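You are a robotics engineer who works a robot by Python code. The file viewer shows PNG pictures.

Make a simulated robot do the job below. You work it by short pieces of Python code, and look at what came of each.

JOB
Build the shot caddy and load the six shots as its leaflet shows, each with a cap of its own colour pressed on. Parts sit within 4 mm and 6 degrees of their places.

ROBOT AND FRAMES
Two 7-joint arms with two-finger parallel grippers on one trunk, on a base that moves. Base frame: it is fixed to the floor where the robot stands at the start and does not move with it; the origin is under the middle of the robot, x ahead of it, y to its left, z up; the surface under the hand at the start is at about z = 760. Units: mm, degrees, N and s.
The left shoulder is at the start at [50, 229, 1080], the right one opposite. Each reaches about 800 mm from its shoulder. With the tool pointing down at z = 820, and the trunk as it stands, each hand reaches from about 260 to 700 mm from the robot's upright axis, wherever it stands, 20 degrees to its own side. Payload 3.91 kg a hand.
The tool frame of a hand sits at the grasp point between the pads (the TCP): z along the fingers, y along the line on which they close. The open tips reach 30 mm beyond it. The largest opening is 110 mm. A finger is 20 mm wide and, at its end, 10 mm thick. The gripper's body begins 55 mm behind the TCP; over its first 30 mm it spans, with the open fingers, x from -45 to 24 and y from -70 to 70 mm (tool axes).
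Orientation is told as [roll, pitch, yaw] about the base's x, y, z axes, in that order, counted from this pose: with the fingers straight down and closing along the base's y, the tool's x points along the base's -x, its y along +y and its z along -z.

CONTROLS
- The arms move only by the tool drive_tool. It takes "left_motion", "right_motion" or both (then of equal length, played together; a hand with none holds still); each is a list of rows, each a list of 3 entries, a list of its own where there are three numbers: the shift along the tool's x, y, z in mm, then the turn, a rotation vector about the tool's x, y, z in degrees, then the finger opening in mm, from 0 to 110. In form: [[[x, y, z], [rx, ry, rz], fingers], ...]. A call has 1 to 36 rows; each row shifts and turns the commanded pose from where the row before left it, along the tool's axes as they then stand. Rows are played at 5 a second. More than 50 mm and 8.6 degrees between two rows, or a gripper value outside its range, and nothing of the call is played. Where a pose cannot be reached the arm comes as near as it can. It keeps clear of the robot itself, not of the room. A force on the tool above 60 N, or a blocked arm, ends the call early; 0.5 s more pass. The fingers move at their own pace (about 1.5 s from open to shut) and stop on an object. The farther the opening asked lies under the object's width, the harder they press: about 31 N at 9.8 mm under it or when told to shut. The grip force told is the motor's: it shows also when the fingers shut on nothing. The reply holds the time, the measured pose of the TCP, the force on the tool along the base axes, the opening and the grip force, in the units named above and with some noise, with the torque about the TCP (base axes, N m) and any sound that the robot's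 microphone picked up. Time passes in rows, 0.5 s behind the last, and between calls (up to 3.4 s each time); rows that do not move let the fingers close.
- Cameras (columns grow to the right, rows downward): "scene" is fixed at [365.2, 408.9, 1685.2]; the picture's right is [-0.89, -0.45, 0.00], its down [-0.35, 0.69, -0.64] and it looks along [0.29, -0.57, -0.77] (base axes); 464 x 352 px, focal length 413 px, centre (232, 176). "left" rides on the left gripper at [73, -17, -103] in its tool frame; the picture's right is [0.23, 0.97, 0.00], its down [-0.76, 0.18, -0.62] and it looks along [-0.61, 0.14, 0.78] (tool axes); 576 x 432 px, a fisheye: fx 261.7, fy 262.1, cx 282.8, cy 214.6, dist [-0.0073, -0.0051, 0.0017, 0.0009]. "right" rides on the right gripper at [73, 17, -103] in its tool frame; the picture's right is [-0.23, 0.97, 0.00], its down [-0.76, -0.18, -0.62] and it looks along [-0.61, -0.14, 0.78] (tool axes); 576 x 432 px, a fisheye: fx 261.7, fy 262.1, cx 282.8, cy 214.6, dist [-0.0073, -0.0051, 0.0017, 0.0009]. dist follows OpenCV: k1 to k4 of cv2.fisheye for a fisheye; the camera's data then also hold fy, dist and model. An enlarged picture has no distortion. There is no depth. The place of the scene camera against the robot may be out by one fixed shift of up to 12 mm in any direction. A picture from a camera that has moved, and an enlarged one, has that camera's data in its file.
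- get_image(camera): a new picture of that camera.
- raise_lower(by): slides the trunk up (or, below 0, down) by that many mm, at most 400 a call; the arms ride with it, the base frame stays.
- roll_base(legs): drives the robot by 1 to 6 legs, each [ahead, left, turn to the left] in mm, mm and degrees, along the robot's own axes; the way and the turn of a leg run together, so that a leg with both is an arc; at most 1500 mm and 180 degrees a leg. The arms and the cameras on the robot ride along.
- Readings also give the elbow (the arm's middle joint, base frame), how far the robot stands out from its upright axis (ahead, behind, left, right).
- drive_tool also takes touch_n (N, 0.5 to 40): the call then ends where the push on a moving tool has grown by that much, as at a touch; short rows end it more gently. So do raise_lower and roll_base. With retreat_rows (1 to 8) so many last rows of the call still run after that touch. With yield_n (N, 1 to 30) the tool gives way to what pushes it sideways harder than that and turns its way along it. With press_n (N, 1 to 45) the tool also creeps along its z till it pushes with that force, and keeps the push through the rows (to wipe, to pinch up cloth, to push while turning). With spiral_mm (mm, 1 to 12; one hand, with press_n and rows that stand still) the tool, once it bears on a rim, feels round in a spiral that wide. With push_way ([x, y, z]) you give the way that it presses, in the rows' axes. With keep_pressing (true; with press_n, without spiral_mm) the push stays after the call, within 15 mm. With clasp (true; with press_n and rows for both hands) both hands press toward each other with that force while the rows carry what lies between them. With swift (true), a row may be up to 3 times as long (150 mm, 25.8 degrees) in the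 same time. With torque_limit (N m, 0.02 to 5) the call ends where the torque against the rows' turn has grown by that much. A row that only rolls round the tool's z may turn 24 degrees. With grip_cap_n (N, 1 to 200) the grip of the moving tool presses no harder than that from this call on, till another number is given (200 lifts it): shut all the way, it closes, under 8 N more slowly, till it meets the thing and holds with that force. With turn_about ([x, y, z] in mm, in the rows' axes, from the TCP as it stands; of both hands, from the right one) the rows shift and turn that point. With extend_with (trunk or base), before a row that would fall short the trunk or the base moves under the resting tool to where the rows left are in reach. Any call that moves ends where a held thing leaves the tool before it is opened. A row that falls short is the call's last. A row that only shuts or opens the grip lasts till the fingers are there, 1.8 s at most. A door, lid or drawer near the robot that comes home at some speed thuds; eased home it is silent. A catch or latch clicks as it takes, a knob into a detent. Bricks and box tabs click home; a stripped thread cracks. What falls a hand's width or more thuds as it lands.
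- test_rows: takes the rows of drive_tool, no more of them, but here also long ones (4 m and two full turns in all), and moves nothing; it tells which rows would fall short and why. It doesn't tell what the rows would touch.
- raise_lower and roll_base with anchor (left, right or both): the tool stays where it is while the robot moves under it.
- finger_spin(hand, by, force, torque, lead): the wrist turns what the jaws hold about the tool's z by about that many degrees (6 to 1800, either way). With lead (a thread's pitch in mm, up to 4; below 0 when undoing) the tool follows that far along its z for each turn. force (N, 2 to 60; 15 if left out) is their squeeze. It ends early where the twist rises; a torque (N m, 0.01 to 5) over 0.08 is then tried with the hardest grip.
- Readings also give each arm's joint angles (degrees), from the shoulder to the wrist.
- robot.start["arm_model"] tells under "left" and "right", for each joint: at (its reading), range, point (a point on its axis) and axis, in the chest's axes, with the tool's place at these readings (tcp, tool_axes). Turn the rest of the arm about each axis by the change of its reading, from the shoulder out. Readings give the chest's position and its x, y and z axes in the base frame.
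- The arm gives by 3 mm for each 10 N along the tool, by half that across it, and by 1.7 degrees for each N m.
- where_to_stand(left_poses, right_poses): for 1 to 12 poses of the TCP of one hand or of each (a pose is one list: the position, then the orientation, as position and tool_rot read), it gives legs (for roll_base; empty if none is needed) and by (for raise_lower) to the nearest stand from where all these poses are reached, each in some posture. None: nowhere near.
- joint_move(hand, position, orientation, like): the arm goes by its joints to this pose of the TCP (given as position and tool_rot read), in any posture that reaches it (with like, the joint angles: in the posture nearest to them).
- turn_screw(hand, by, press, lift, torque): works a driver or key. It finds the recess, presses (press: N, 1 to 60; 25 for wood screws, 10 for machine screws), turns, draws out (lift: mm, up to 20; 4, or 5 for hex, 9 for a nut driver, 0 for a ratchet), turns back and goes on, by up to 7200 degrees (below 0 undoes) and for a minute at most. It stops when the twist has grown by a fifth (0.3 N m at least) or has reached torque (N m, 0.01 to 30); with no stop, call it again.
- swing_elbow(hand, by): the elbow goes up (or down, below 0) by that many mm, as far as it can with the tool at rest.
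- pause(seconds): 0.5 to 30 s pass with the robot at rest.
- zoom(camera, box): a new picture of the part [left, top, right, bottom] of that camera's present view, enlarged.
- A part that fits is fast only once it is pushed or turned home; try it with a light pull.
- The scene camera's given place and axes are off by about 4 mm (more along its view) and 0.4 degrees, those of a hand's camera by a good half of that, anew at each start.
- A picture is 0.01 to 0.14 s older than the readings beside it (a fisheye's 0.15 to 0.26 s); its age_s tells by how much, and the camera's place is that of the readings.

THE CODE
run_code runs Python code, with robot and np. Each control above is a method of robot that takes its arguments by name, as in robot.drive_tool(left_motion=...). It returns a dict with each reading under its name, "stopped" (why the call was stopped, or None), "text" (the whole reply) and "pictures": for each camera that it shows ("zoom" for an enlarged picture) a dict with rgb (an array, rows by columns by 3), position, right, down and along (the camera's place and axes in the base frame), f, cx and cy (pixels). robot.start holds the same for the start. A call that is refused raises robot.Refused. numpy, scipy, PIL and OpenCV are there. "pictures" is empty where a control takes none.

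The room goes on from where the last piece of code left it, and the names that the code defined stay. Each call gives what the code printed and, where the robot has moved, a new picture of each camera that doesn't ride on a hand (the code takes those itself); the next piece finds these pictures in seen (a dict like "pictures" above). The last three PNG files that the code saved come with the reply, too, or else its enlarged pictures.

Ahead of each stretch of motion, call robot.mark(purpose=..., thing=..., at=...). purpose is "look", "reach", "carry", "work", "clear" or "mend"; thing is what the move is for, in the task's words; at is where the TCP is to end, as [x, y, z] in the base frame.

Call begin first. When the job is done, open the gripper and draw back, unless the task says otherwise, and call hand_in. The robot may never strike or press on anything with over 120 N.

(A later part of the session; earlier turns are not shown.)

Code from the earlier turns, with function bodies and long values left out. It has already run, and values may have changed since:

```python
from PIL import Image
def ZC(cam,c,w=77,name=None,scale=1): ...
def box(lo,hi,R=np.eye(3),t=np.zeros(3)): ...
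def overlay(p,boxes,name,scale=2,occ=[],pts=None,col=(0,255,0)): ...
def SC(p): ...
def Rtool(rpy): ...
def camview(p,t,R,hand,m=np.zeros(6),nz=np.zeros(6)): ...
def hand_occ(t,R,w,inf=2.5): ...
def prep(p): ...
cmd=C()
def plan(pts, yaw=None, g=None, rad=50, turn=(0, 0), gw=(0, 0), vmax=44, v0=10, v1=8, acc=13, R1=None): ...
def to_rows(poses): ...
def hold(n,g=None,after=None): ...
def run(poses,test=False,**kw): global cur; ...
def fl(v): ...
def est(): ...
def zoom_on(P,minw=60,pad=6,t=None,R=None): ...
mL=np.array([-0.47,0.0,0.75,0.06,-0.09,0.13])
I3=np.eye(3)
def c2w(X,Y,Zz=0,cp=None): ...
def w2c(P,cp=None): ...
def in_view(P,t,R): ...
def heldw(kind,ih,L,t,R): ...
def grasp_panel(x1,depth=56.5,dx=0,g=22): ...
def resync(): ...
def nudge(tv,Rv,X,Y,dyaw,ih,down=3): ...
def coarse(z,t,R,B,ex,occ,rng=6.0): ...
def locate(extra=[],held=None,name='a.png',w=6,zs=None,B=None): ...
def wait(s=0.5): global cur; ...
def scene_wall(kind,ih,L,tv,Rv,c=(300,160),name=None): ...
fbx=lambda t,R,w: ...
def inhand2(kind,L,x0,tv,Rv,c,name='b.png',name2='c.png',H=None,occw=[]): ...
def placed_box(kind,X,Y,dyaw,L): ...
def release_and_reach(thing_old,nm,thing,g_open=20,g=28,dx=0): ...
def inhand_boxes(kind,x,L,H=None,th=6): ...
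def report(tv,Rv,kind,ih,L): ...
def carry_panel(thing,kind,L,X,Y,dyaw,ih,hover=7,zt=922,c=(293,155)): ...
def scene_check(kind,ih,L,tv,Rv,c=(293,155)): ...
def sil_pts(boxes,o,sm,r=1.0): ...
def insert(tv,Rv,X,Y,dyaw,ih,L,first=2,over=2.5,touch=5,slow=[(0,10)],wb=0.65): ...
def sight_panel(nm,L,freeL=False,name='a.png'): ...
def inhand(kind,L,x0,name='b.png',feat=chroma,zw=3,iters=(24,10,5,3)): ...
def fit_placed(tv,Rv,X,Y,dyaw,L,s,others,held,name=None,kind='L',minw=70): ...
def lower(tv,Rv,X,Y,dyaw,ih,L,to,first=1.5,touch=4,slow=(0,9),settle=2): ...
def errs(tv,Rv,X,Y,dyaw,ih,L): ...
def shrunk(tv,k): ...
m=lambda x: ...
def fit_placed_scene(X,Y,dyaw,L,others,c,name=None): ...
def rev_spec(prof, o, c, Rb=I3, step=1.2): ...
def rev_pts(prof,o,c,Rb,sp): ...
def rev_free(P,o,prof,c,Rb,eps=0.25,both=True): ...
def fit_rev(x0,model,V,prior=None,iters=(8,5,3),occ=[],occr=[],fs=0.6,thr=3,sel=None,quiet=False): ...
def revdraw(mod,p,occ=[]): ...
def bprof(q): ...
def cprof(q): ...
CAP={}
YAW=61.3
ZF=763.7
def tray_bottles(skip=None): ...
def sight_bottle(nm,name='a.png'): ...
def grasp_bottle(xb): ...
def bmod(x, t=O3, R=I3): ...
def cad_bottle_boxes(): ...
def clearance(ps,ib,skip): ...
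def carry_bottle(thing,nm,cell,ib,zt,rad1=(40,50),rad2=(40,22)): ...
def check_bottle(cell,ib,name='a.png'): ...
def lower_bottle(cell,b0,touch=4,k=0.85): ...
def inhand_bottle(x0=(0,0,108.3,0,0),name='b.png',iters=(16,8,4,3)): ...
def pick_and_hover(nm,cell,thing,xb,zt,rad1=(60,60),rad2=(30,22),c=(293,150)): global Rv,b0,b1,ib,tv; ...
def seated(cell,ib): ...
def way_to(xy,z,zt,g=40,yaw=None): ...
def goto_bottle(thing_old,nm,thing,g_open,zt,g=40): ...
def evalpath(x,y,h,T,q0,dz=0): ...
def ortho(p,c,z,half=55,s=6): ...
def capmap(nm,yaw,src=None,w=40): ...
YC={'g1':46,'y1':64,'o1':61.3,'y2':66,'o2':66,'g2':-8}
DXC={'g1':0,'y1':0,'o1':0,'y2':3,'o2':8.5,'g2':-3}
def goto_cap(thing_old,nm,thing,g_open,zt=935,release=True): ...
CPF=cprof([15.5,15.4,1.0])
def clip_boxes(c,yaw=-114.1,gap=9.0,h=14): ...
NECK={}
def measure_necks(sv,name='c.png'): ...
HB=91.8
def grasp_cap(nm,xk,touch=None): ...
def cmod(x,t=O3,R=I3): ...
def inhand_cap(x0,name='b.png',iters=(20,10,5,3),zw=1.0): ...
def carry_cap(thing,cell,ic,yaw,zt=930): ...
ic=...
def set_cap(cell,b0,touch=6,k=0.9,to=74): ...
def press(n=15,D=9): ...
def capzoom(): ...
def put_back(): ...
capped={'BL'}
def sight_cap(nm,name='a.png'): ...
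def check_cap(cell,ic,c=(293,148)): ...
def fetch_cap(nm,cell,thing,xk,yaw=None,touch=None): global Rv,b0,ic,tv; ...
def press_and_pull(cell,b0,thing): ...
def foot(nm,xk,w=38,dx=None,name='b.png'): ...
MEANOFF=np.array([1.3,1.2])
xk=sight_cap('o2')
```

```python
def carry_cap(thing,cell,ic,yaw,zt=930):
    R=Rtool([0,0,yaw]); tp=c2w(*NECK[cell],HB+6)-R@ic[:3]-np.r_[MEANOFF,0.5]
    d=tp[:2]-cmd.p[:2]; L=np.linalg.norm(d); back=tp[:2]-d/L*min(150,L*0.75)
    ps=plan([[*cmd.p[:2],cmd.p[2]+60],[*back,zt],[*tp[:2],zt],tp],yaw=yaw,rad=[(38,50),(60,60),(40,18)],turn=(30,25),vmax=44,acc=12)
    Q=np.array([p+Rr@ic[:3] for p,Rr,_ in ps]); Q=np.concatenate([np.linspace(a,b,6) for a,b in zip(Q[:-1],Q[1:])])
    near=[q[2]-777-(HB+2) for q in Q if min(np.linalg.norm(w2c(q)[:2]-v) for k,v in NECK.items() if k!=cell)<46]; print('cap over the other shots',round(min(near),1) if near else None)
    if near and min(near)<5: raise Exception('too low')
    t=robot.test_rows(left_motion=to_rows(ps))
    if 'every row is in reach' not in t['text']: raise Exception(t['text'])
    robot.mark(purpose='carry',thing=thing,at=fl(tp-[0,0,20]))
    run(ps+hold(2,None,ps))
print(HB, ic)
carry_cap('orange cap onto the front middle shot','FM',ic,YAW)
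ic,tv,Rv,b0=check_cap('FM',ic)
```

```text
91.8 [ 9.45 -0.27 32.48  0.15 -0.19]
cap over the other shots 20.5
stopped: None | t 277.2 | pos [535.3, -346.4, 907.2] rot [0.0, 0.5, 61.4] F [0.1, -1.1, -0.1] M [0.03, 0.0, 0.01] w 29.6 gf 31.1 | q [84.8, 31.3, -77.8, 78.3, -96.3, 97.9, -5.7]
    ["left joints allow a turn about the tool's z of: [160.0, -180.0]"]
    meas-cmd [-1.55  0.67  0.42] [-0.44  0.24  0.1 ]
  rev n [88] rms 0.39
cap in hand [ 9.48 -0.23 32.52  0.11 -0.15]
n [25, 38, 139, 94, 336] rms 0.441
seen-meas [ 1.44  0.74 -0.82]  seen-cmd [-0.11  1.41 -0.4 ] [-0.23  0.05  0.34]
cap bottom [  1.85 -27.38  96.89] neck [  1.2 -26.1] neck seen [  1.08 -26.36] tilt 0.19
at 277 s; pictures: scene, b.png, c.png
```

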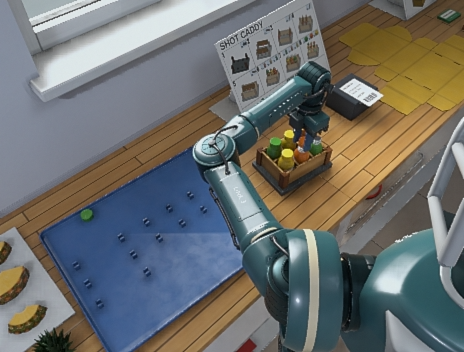

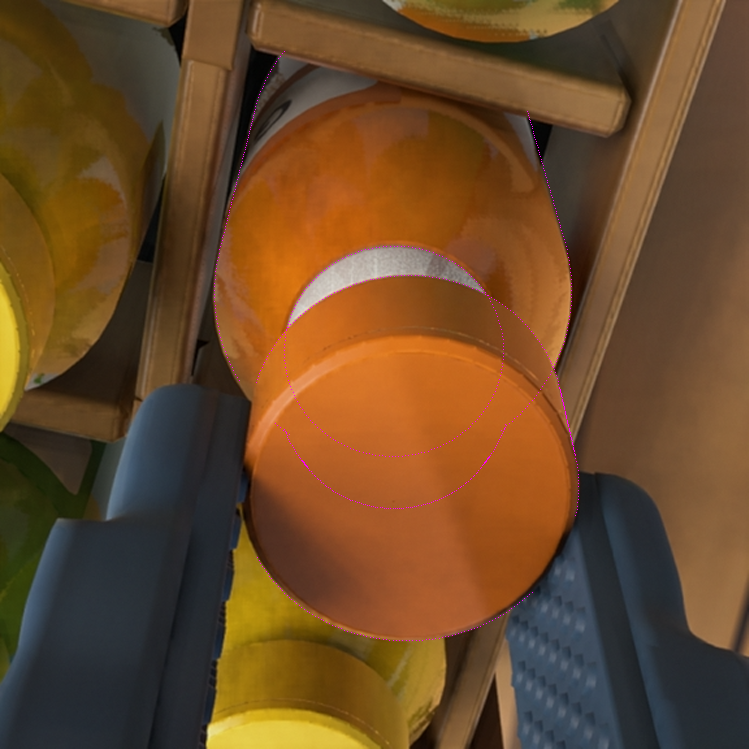

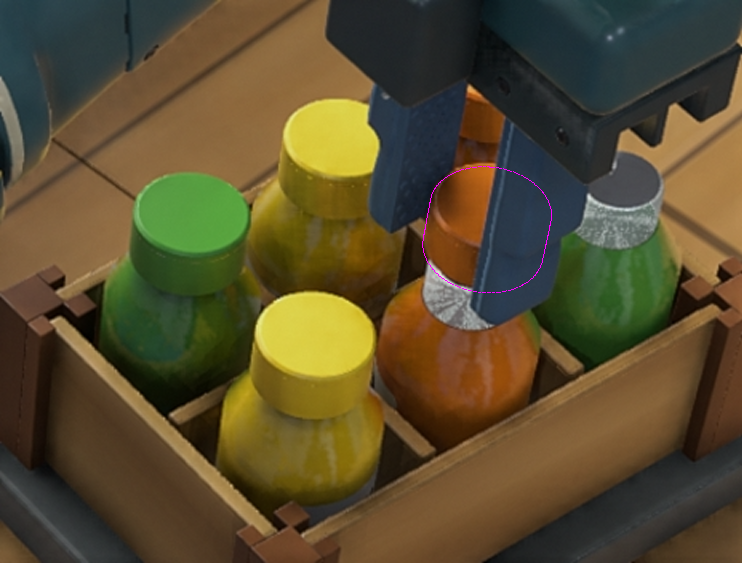

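```python
ok=press_and_pull('FM',b0,'press the orange cap onto the front middle shot'); print(ok)
```

```text
stopped: stopped in row 14 (left hand): the force on the tool changed by as much as was asked; the commanded pose now lies on the row's line, as far along as the tool got | t 280.7 | pos [536.0, -348.1, 889.2] rot [-0.1, 0.6, 61.4] F [-0.7, 0.7, 3.1] M [-0.03, 0.16, 0.01] w 29.6 gf 30.7 | q [83.1, 31.4, -78.4, 78.2, -97.4, 95.9, -6.1]
    ["left joints allow a turn about the tool's z of: [160.0, -180.0]", 'heard: snap', "stopped in row 14 (left hand): the force on the tool changed by as much as was asked; the commanded pose now lies on the row's line, as far along as the tool got"]
    resynced
went down 18.0 cap bottom at 78.9
snap True cap bottom 78.9
stopped: None | t 281.3 | pos [537.5, -347.0, 893.1] rot [-0.1, 0.4, 61.4] F [-0.5, 0.2, -1.7] M [-0.02, -0.03, -0.02] w 29.6 gf 31.1 | q [83.5, 31.5, -78.3, 78.2, -97.2, 96.5, -6.0]
    ["left joints allow a turn about the tool's z of: [160.0, -180.0]"]
    meas-cmd [-0.54 -0.04 -0.68] [-0.4  0.1  0.1]
rose 3.9
True
at 281 s; pictures: scene, a.png
```

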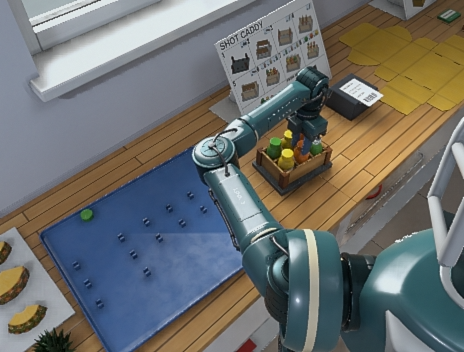

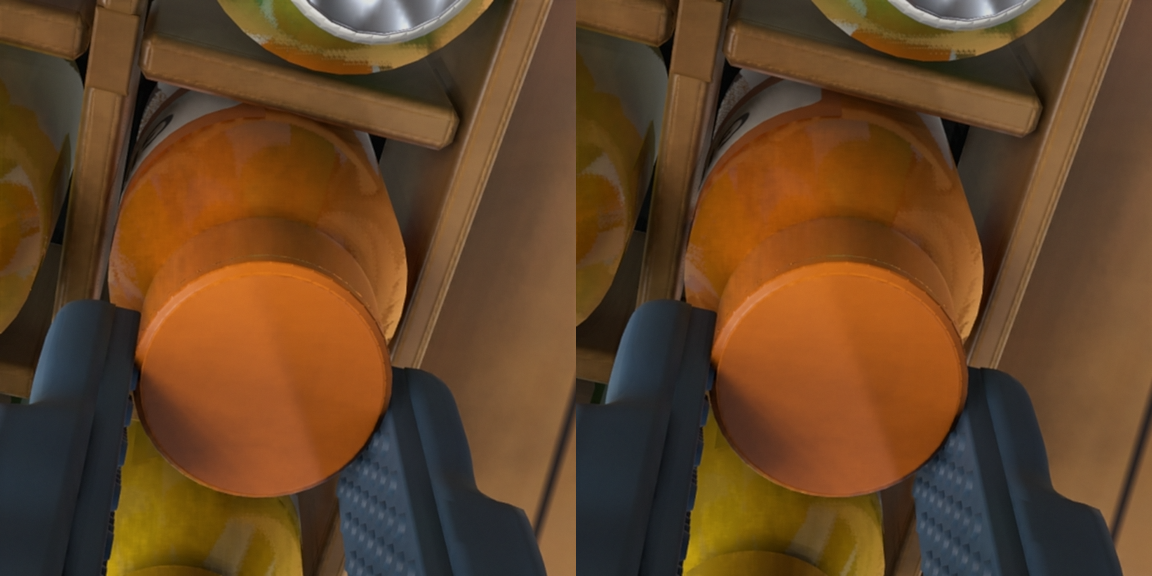

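```python
put_back(); capped.add('FM')
goto_cap('capped orange shot, front middle','g2','green cap for the front right shot',39)
xk=sight_cap('g2'); foot('g2',xk)
```

```text
stopped: None | t 282.1 | pos [536.7, -346.9, 889.6] rot [-0.1, 0.5, 61.4] F [0.6, 1.0, 1.7] M [0.0, 0.02, -0.01] w 29.6 gf 30.9 | q [83.1, 31.5, -78.4, 78.3, -97.5, 96.0, -6.1]
    ["left joints allow a turn about the tool's z of: [160.0, -180.0]"]
    meas-cmd [-1.34  0.06  1.12] [-0.49  0.15  0.1 ]
stopped: None | t 282.6 | pos [536.7, -347.2, 888.3] rot [0.4, 0.2, 61.4] F [-0.3, -0.8, -0.3] M [0.0, 0.0, 0.04] w 38.4 gf 0.1 | q [83.0, 31.3, -78.5, 77.7, -97.2, 96.2, -6.3]
    ["left joints allow a turn about the tool's z of: [160.0, -180.0]"]
    meas-cmd [-1.34 -0.24 -0.18] [0.02 0.45 0.1 ]
tips over the shots 34.4
stopped: None | t 286.9 | pos [965.5, 46.2, 821.6] rot [-0.2, 0.1, -7.7] F [0.9, 1.1, -0.2] M [-0.01, 0.0, -0.04] w 38.4 gf 0.0 | q [67.0, 78.2, -73.5, 42.2, -88.4, 82.6, -157.5]
    ["left joints allow a turn about the tool's z of: [10.0, -330.0]"]
    meas-cmd [-2.64  1.64 -2.4 ] [-0.18  0.13  0.3 ]
  rev n [114] rms 0.59
g2 [972.03  43.65 766.25] in tool [-3.98 -0.36 57.75]
at 287 s; pictures: scene, a.png, b.png
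```

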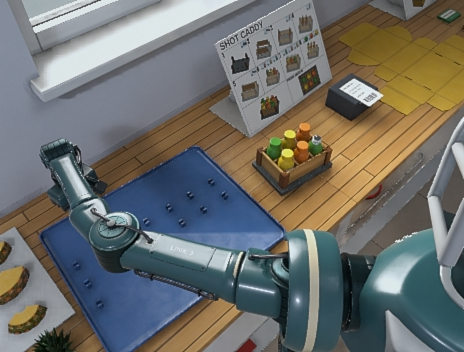

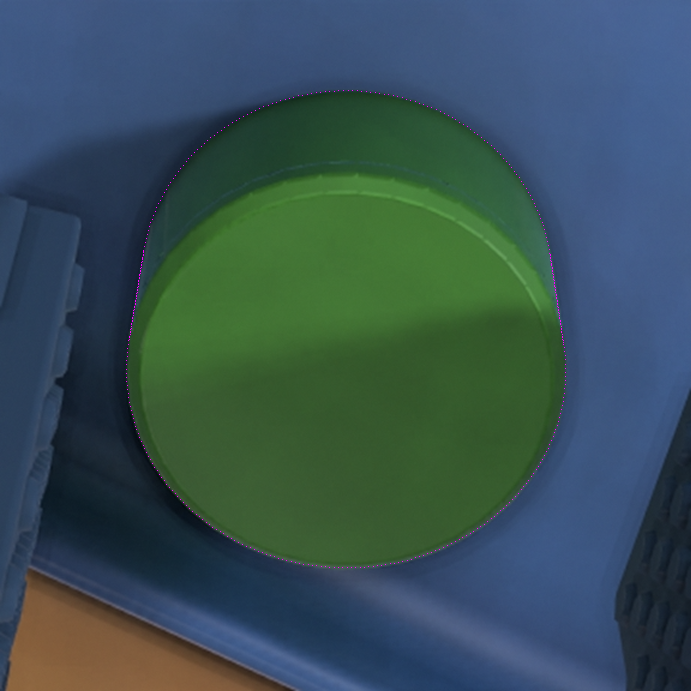

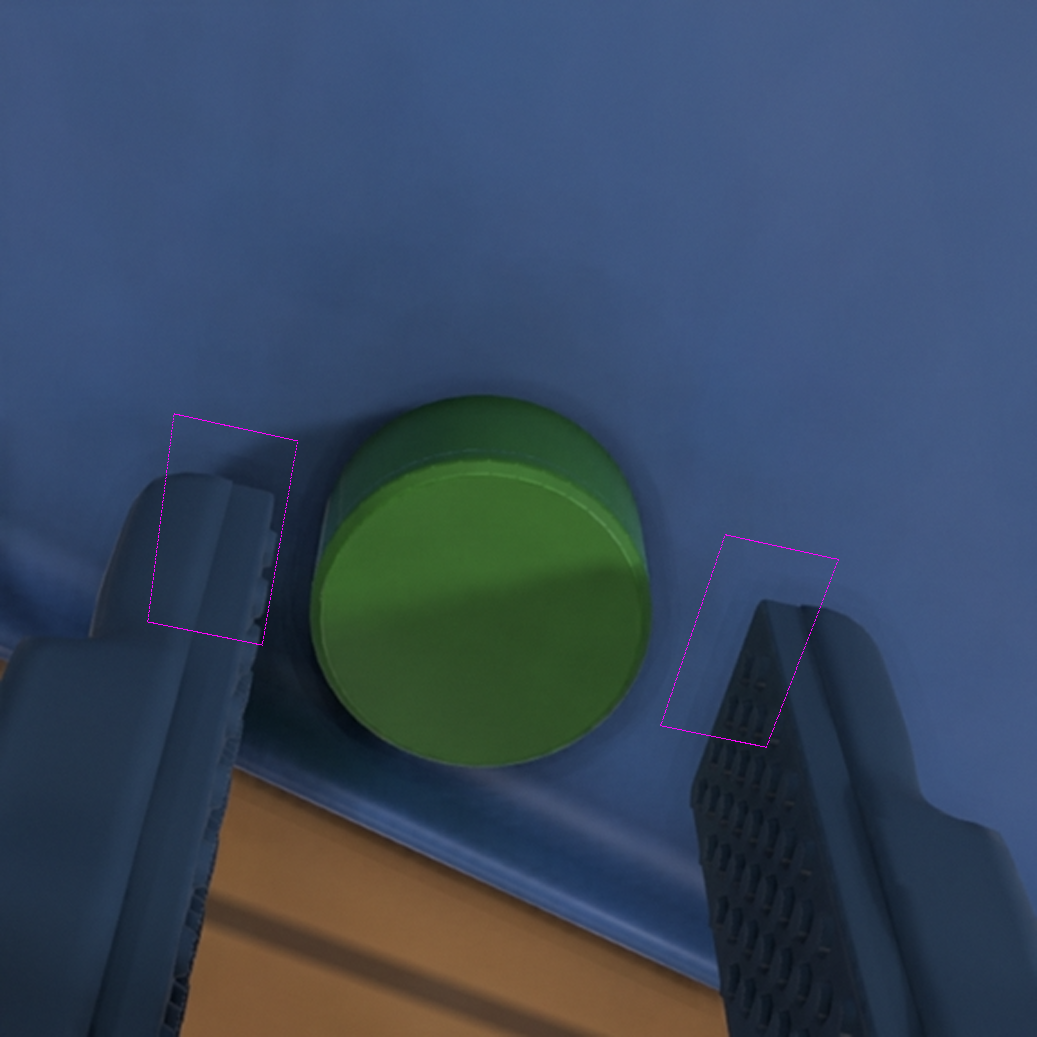

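```python
print(ZF)
t,R=cmd.p,cmd.R
z=camview(zoom_on([np.r_[xk[:2],xk[2]+10]+R@[a,b,0] for a in (-28,32) for b in (-42,42)],70,2,t,R),t,R,'left',mL)
p=np.r_[xk[:2],xk[2]+32.8]-R@[DXC['g2'],0,0]; pts=[]; w=38
for s in (-1,1):
    q=[(-10,w/2),(10,w/2),(10,w/2+10.5),(-10,w/2+10.5),(-10,w/2)]
    for a,b in zip(q[:-1],q[1:]):
        for f in np.linspace(0,1,150): pts.append(p+R@[a[0]+(b[0]-a[0])*f,s*(a[1]+(b[1]-a[1])*f),32.8-2])
overlay(z,[],'b.png',1.8,pts=np.array(pts))
# free fit of the cap's height, with no prior
c=np.r_[xk[:2],xk[2]]
P=[c+[a,b,h] for a in (-19,19) for b in (-19,19) for h in (0,16)]
V=[camview(zoom_on(P,70,4),t,R,'left',mL)]
m=lambda x:(CPF,x[:3],I3); occ=hand_occ(t,R,cmd.g,1.0)[1:]+[box([-47,-85,-90],[24,85,-55],R,t)]
x=fit_rev(c,m,V,occ=occ,iters=(8,5,3),prior=lambda x:[(x[2]-ZF)*0.01]); print(x,(x-t)@R)
```

```text
763.7
  rev n [114] rms 0.42
[971.97  43.64 766.41] [-3.92 -0.38 57.59]
at 287 s; pictures: b.png
```

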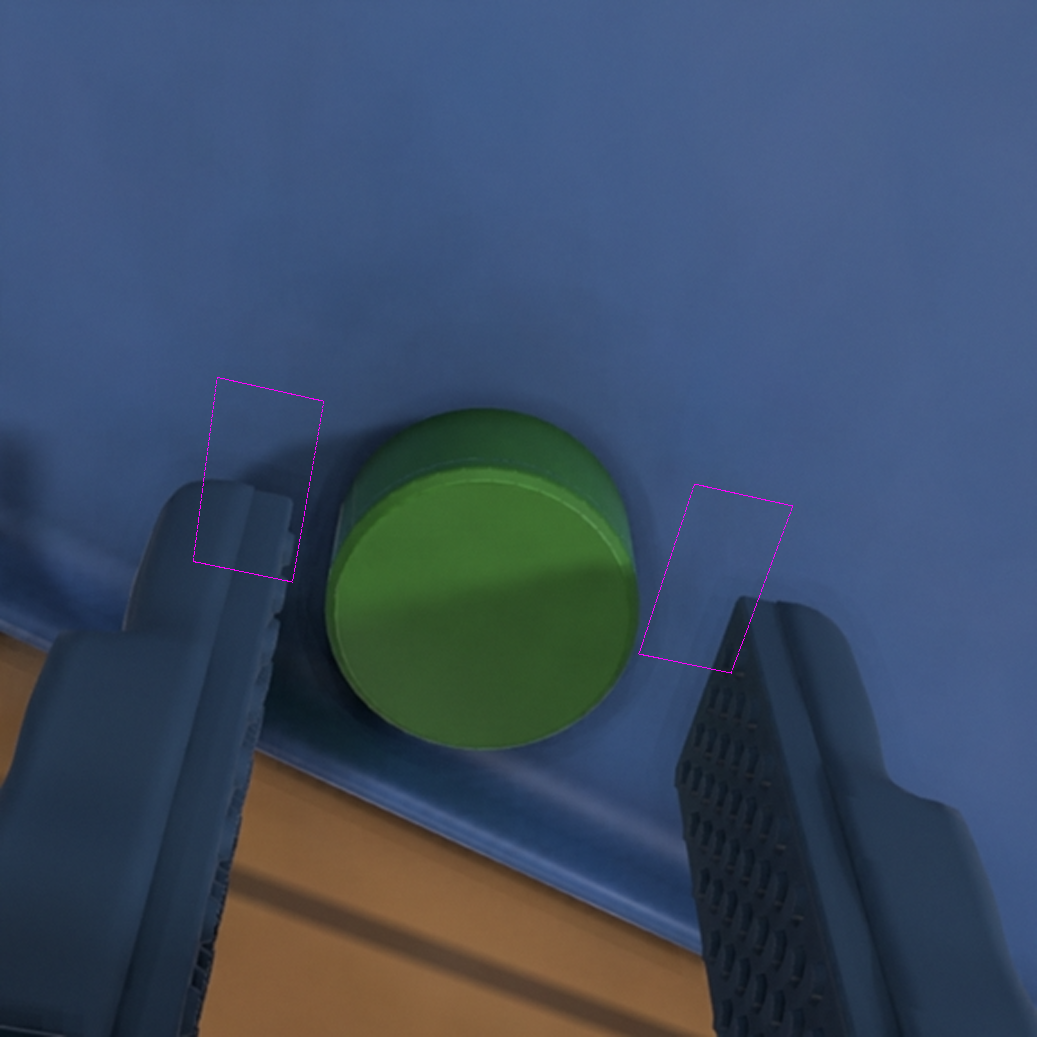

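```python
fetch_cap('g2','FR','green cap onto the front right shot', xk+[0,0,2.0], touch=4)
```

```text
stopped: None | t 288.4 | pos [965.3, 46.2, 796.5] rot [-0.2, 0.1, -7.7] F [0.0, -0.6, 0.6] M [0.0, 0.03, -0.02] w 38.4 gf 0.0 | q [67.4, 76.7, -80.3, 39.7, -83.5, 78.3, -158.9]
    ["left joints allow a turn about the tool's z of: [10.0, -330.0]"]
    meas-cmd [-3.76  2.14 -2.27] [-0.18  0.13  0.3 ]
stopped: None | t 289.4 | pos [965.2, 46.0, 796.2] rot [-0.2, 0.1, -7.7] F [0.4, 0.3, 0.2] M [0.01, 0.02, 0.02] w 29.9 gf 30.9 | q [67.4, 76.7, -80.3, 39.7, -83.5, 78.3, -158.9]
    ["left joints allow a turn about the tool's z of: [10.0, -330.0]"]
    meas-cmd [-3.86  1.94 -2.57] [-0.18  0.13  0.3 ]
  rev n [80] rms 0.39
cap in hand [-3.52 -0.21 31.43 -0.01 -0.06]
cap over the other shots 21.0
stopped: None | t 294.0 | pos [506.7, -401.1, 906.6] rot [-0.1, 0.3, 61.3] F [-0.2, -0.5, -0.1] M [-0.03, -0.01, -0.04] w 29.9 gf 31.2 | q [85.9, 18.4, -77.7, 61.3, -98.7, 97.4, -10.0]
    ["left joints allow a turn about the tool's z of: [160.0, -180.0]"]
    meas-cmd [-0.23  1.65  0.86] [-0.31  0.06  0.  ]
  rev n [82] rms 0.28
cap in hand [-3.67 -0.2  31.76 -0.   -0.05]
n [0, 0, 224, 231, 552] rms 0.409
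seen-meas [ 0.66  0.3  -0.81]  seen-cmd [0.43 1.95 0.05] [-0.09  0.06  0.19]
cap bottom [ 51.11 -26.97  97.02] neck [ 51.44 -25.82] neck seen [ 51.45 -25.92] tilt 0.06
at 294 s; pictures: scene, a.png, b.png, c.png
```

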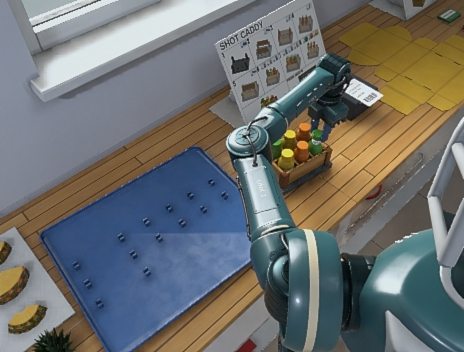

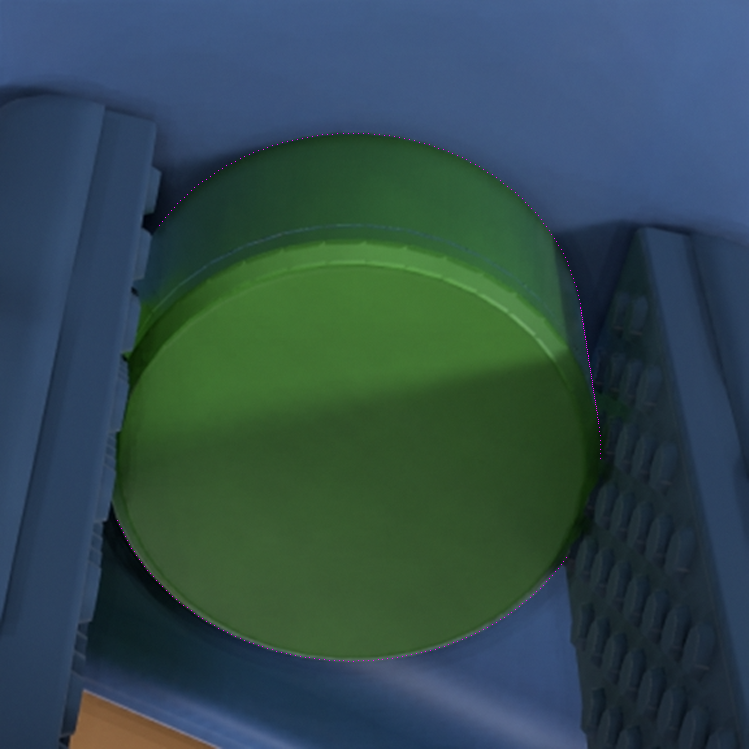

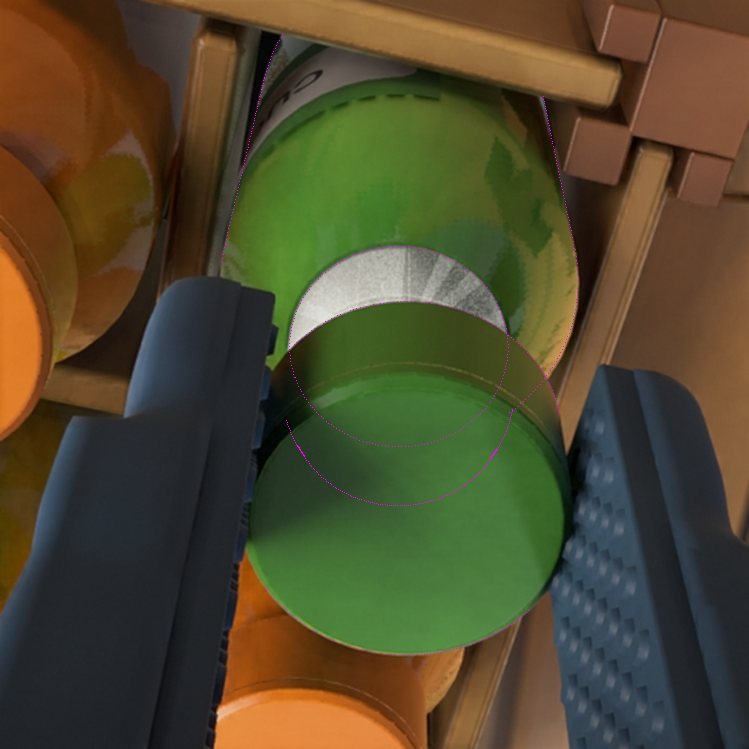

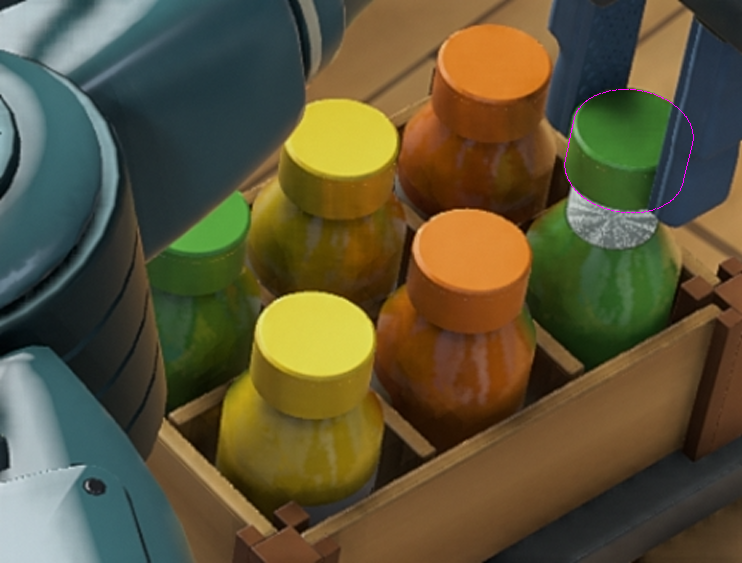

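```python
ok=press_and_pull('FR',b0,'press the green cap onto the front right shot'); print(ok)
```

```text
stopped: stopped in row 14 (left hand): the force on the tool changed by as much as was asked; the commanded pose now lies on the row's line, as far along as the tool got | t 297.4 | pos [505.9, -403.6, 888.2] rot [-0.1, 0.2, 61.3] F [0.2, 0.5, 3.0] M [0.06, -0.01, -0.01] w 29.9 gf 31.4 | q [84.4, 18.2, -78.4, 60.8, -99.4, 95.7, -10.3]
    ["left joints allow a turn about the tool's z of: [160.0, -180.0]", 'heard: snap', "stopped in row 14 (left hand): the force on the tool changed by as much as was asked; the commanded pose now lies on the row's line, as far along as the tool got"]
    resynced
went down 18.4 cap bottom at 78.6
snap True cap bottom 78.6
stopped: None | t 298.2 | pos [507.0, -404.3, 892.6] rot [-0.1, 0.3, 61.3] F [0.3, -0.4, -1.8] M [0.02, 0.0, 0.0] w 29.9 gf 31.0 | q [84.8, 18.1, -78.3, 60.5, -99.3, 96.0, -10.5]
    ["left joints allow a turn about the tool's z of: [160.0, -180.0]"]
    meas-cmd [-0.64 -0.82  0.26] [-0.31  0.06  0.  ]
rose 4.4
True
at 298 s; pictures: scene, a.png
```

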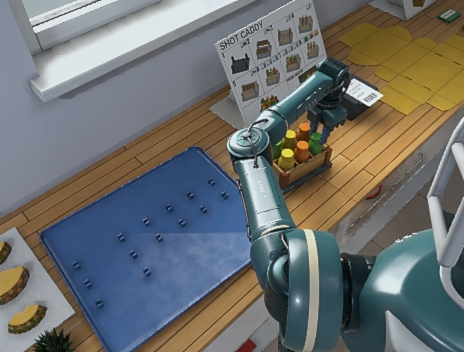

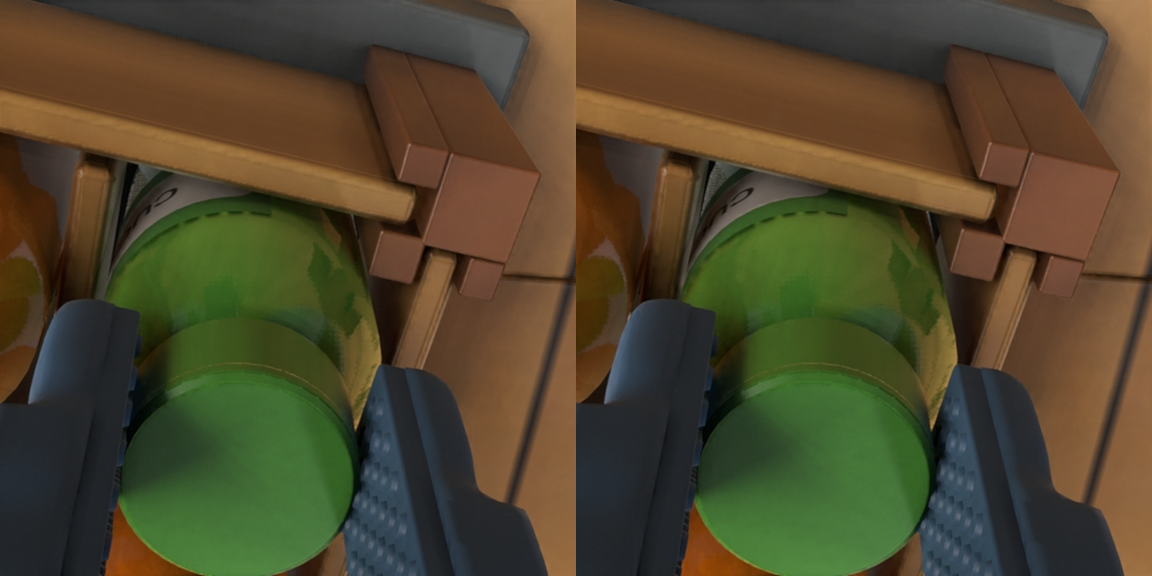

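```python
put_back(); capped.add('FR')
end=[640,-110,1000]
robot.mark(purpose='clear',thing='finished shot caddy',at=end)
run(hold(1,39))
ps=plan([[*cmd.p[:2],975],end],g=70,rad=[(45,70)],gw=(70,30))
t=robot.test_rows(left_motion=to_rows(ps)); print(t['text'])
Q=np.array([p for p,_,_ in ps]); print(np.round(Q[:8],1))
if 'every row is in reach' in t['text']:
    run(ps)
    z=ZC('scene',(293,152),90); Image.fromarray(np.array(z['rgb']).astype(np.uint8)).resize((1100,int(1100*np.array(z['rgb']).shape[0]/np.array(z['rgb']).shape[1])),Image.LANCZOS).save('a.png')
    z=ZC('scene',(270,68),130); Image.fromarray(np.array(z['rgb']).astype(np.uint8)).resize((1100,int(1100*np.array(z['rgb']).shape[0]/np.array(z['rgb']).shape[1])),Image.LANCZOS).save('b.png')
```

```text
stopped: None | t 298.8 | pos [505.7, -403.5, 889.0] rot [-0.1, 0.4, 61.3] F [0.0, -0.6, 1.4] M [-0.06, 0.01, 0.01] w 29.9 gf 31.0 | q [84.4, 18.3, -78.4, 61.0, -99.5, 95.5, -10.2]
    ["left joints allow a turn about the tool's z of: [160.0, -180.0]"]
    meas-cmd [-1.94 -0.02  1.96] [-0.4  0.1  0. ]
stopped: None | t 299.4 | pos [506.2, -403.1, 886.4] rot [-0.1, 0.4, 61.3] F [0.6, -0.5, 0.9] M [0.02, -0.01, 0.0] w 38.8 gf 0.0 | q [84.2, 18.3, -78.5, 61.1, -99.5, 95.4, -10.2]
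    ["left joints allow a turn about the tool's z of: [160.0, -180.0]"]
    meas-cmd [-1.44  0.38 -0.64] [-0.4  0.1  0. ]
every row is in reach
[[ 507.6 -403.5  897.5]
 [ 507.6 -403.5  919.5]
 [ 509.9 -398.5  952. ]
 [ 523.5 -368.4  975. ]
 [ 540.2 -331.2  981.2]
 [ 557.2 -293.5  984.4]
 [ 574.2 -255.9  987.6]
 [ 591.2 -218.3  990.8]]
stopped: None | t 302.6 | pos [637.9, -108.5, 999.6] rot [0.1, 0.0, 61.5] F [-0.5, 0.0, -0.4] M [0.0, 0.02, -0.02] w 69.7 gf 0.1 | q [93.0, 76.8, -71.4, 114.8, -79.9, 109.2, -11.8]
    ["left joints allow a turn about the tool's z of: [160.0, -180.0]"]
    meas-cmd [-2.1  1.5 -0.4] [0.05 0.09 0.2 ]
at 303 s; pictures: scene, a.png, b.png
```

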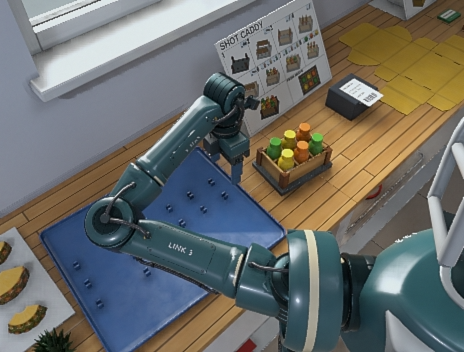

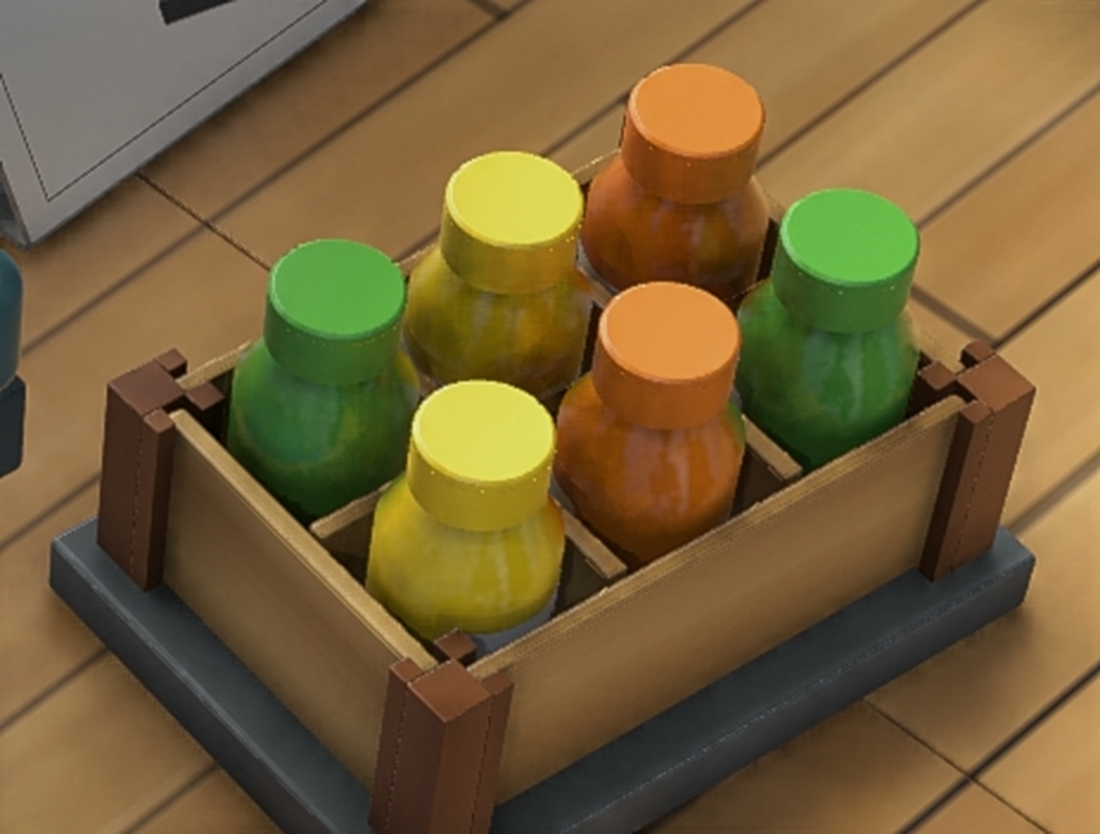

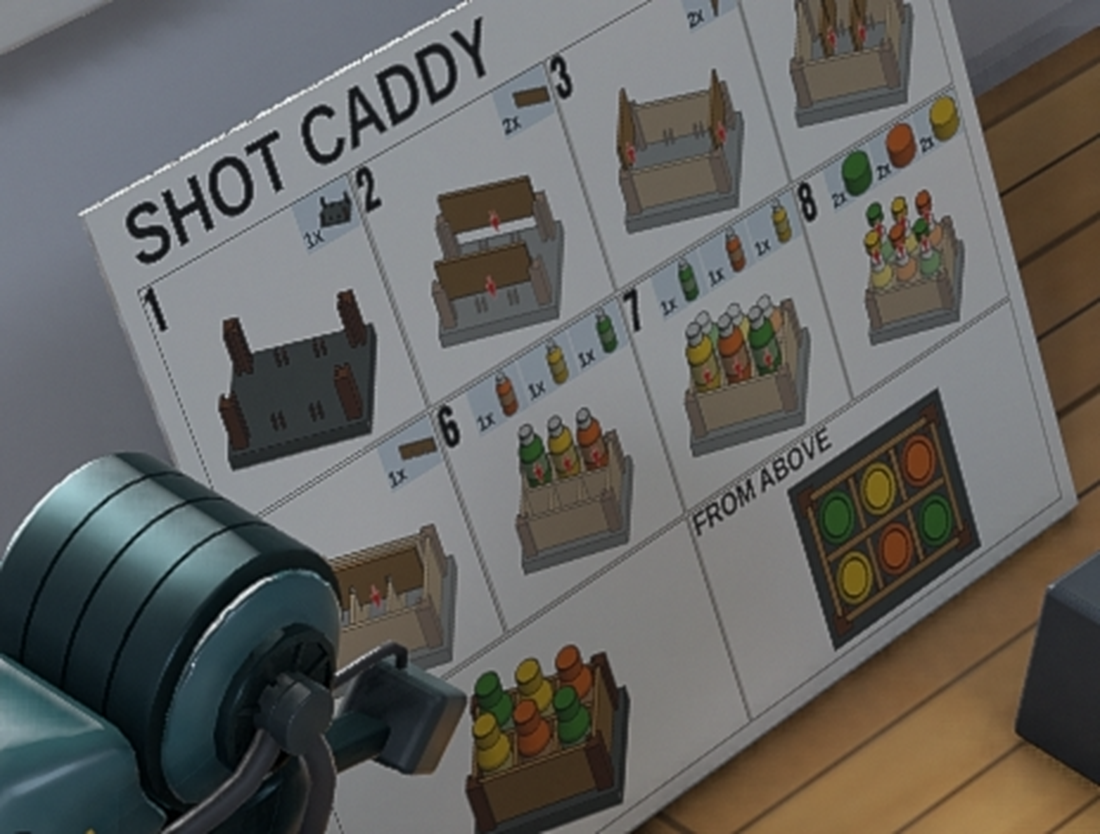

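```python
sv=SC(prep(ZC('scene',(293,155),90)))
pts=[]
for k,v in NECK.items():
    pts.append(revdraw((CPF,c2w(v[0],v[1],78.3),I3),sv))
overlay(sv,[],'a.png',2.2,pts=np.concatenate(pts))
print({k:np.round(v,1) for k,v in NECK.items()})
a=np.array(robot.start['pictures']['scene']['rgb']).astype(np.uint8); b=np.array(robot.get_image(camera='scene')['pictures']['scene']['rgb']).astype(np.uint8)
Image.fromarray(np.hstack([a,b])).resize((1856,704),Image.LANCZOS).save('b.png')
```

```text
{'BL': array([-51.1,  26.1]), 'BM': array([-0.2, 25.7]), 'BR': array([50.2, 24.7]), 'FL': array([-50.8, -25.3]), 'FM': array([  1.2, -26.1]), 'FR': array([ 51.4, -25.8])}
at 303 s; pictures: a.png, b.png
```

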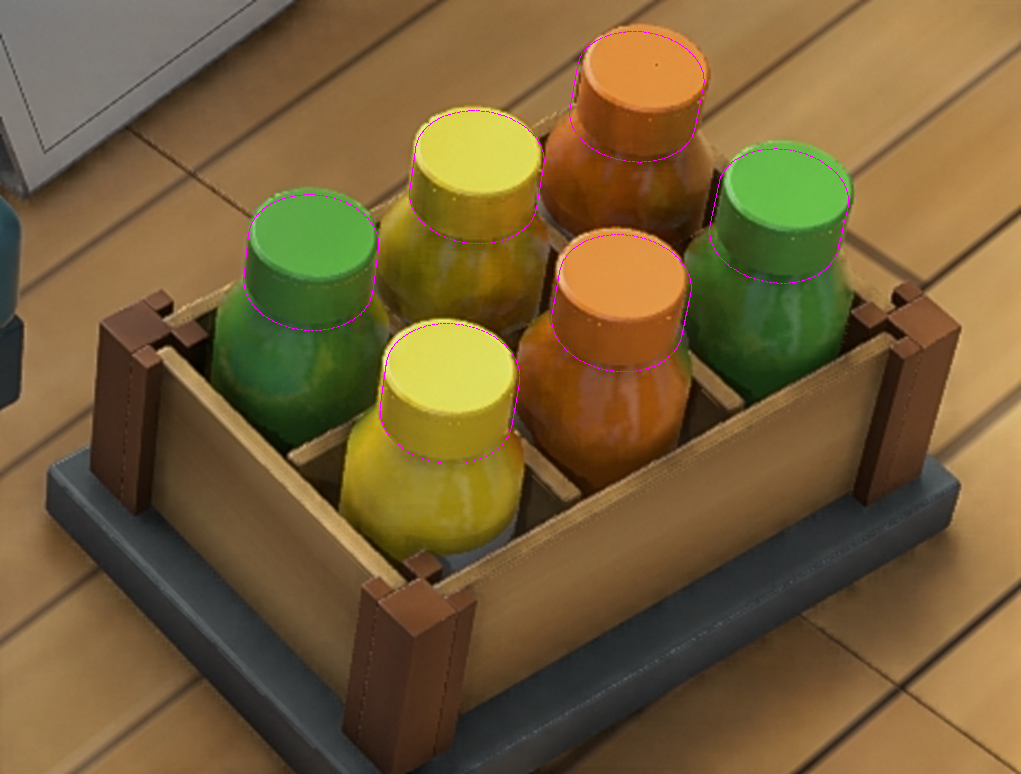

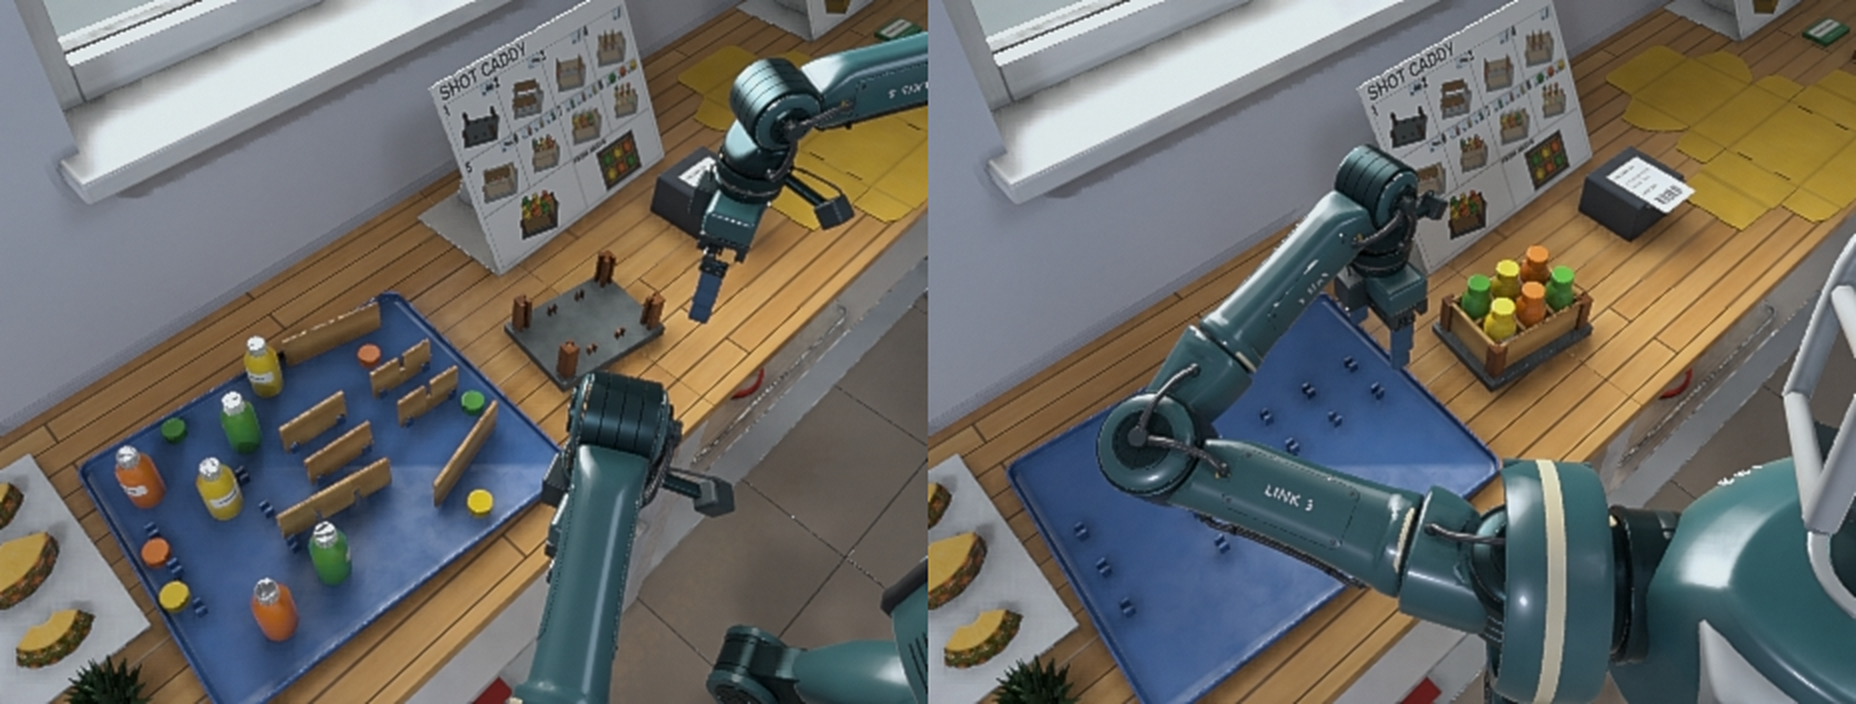

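Request:
hand_in()

```text
Handed in.
```

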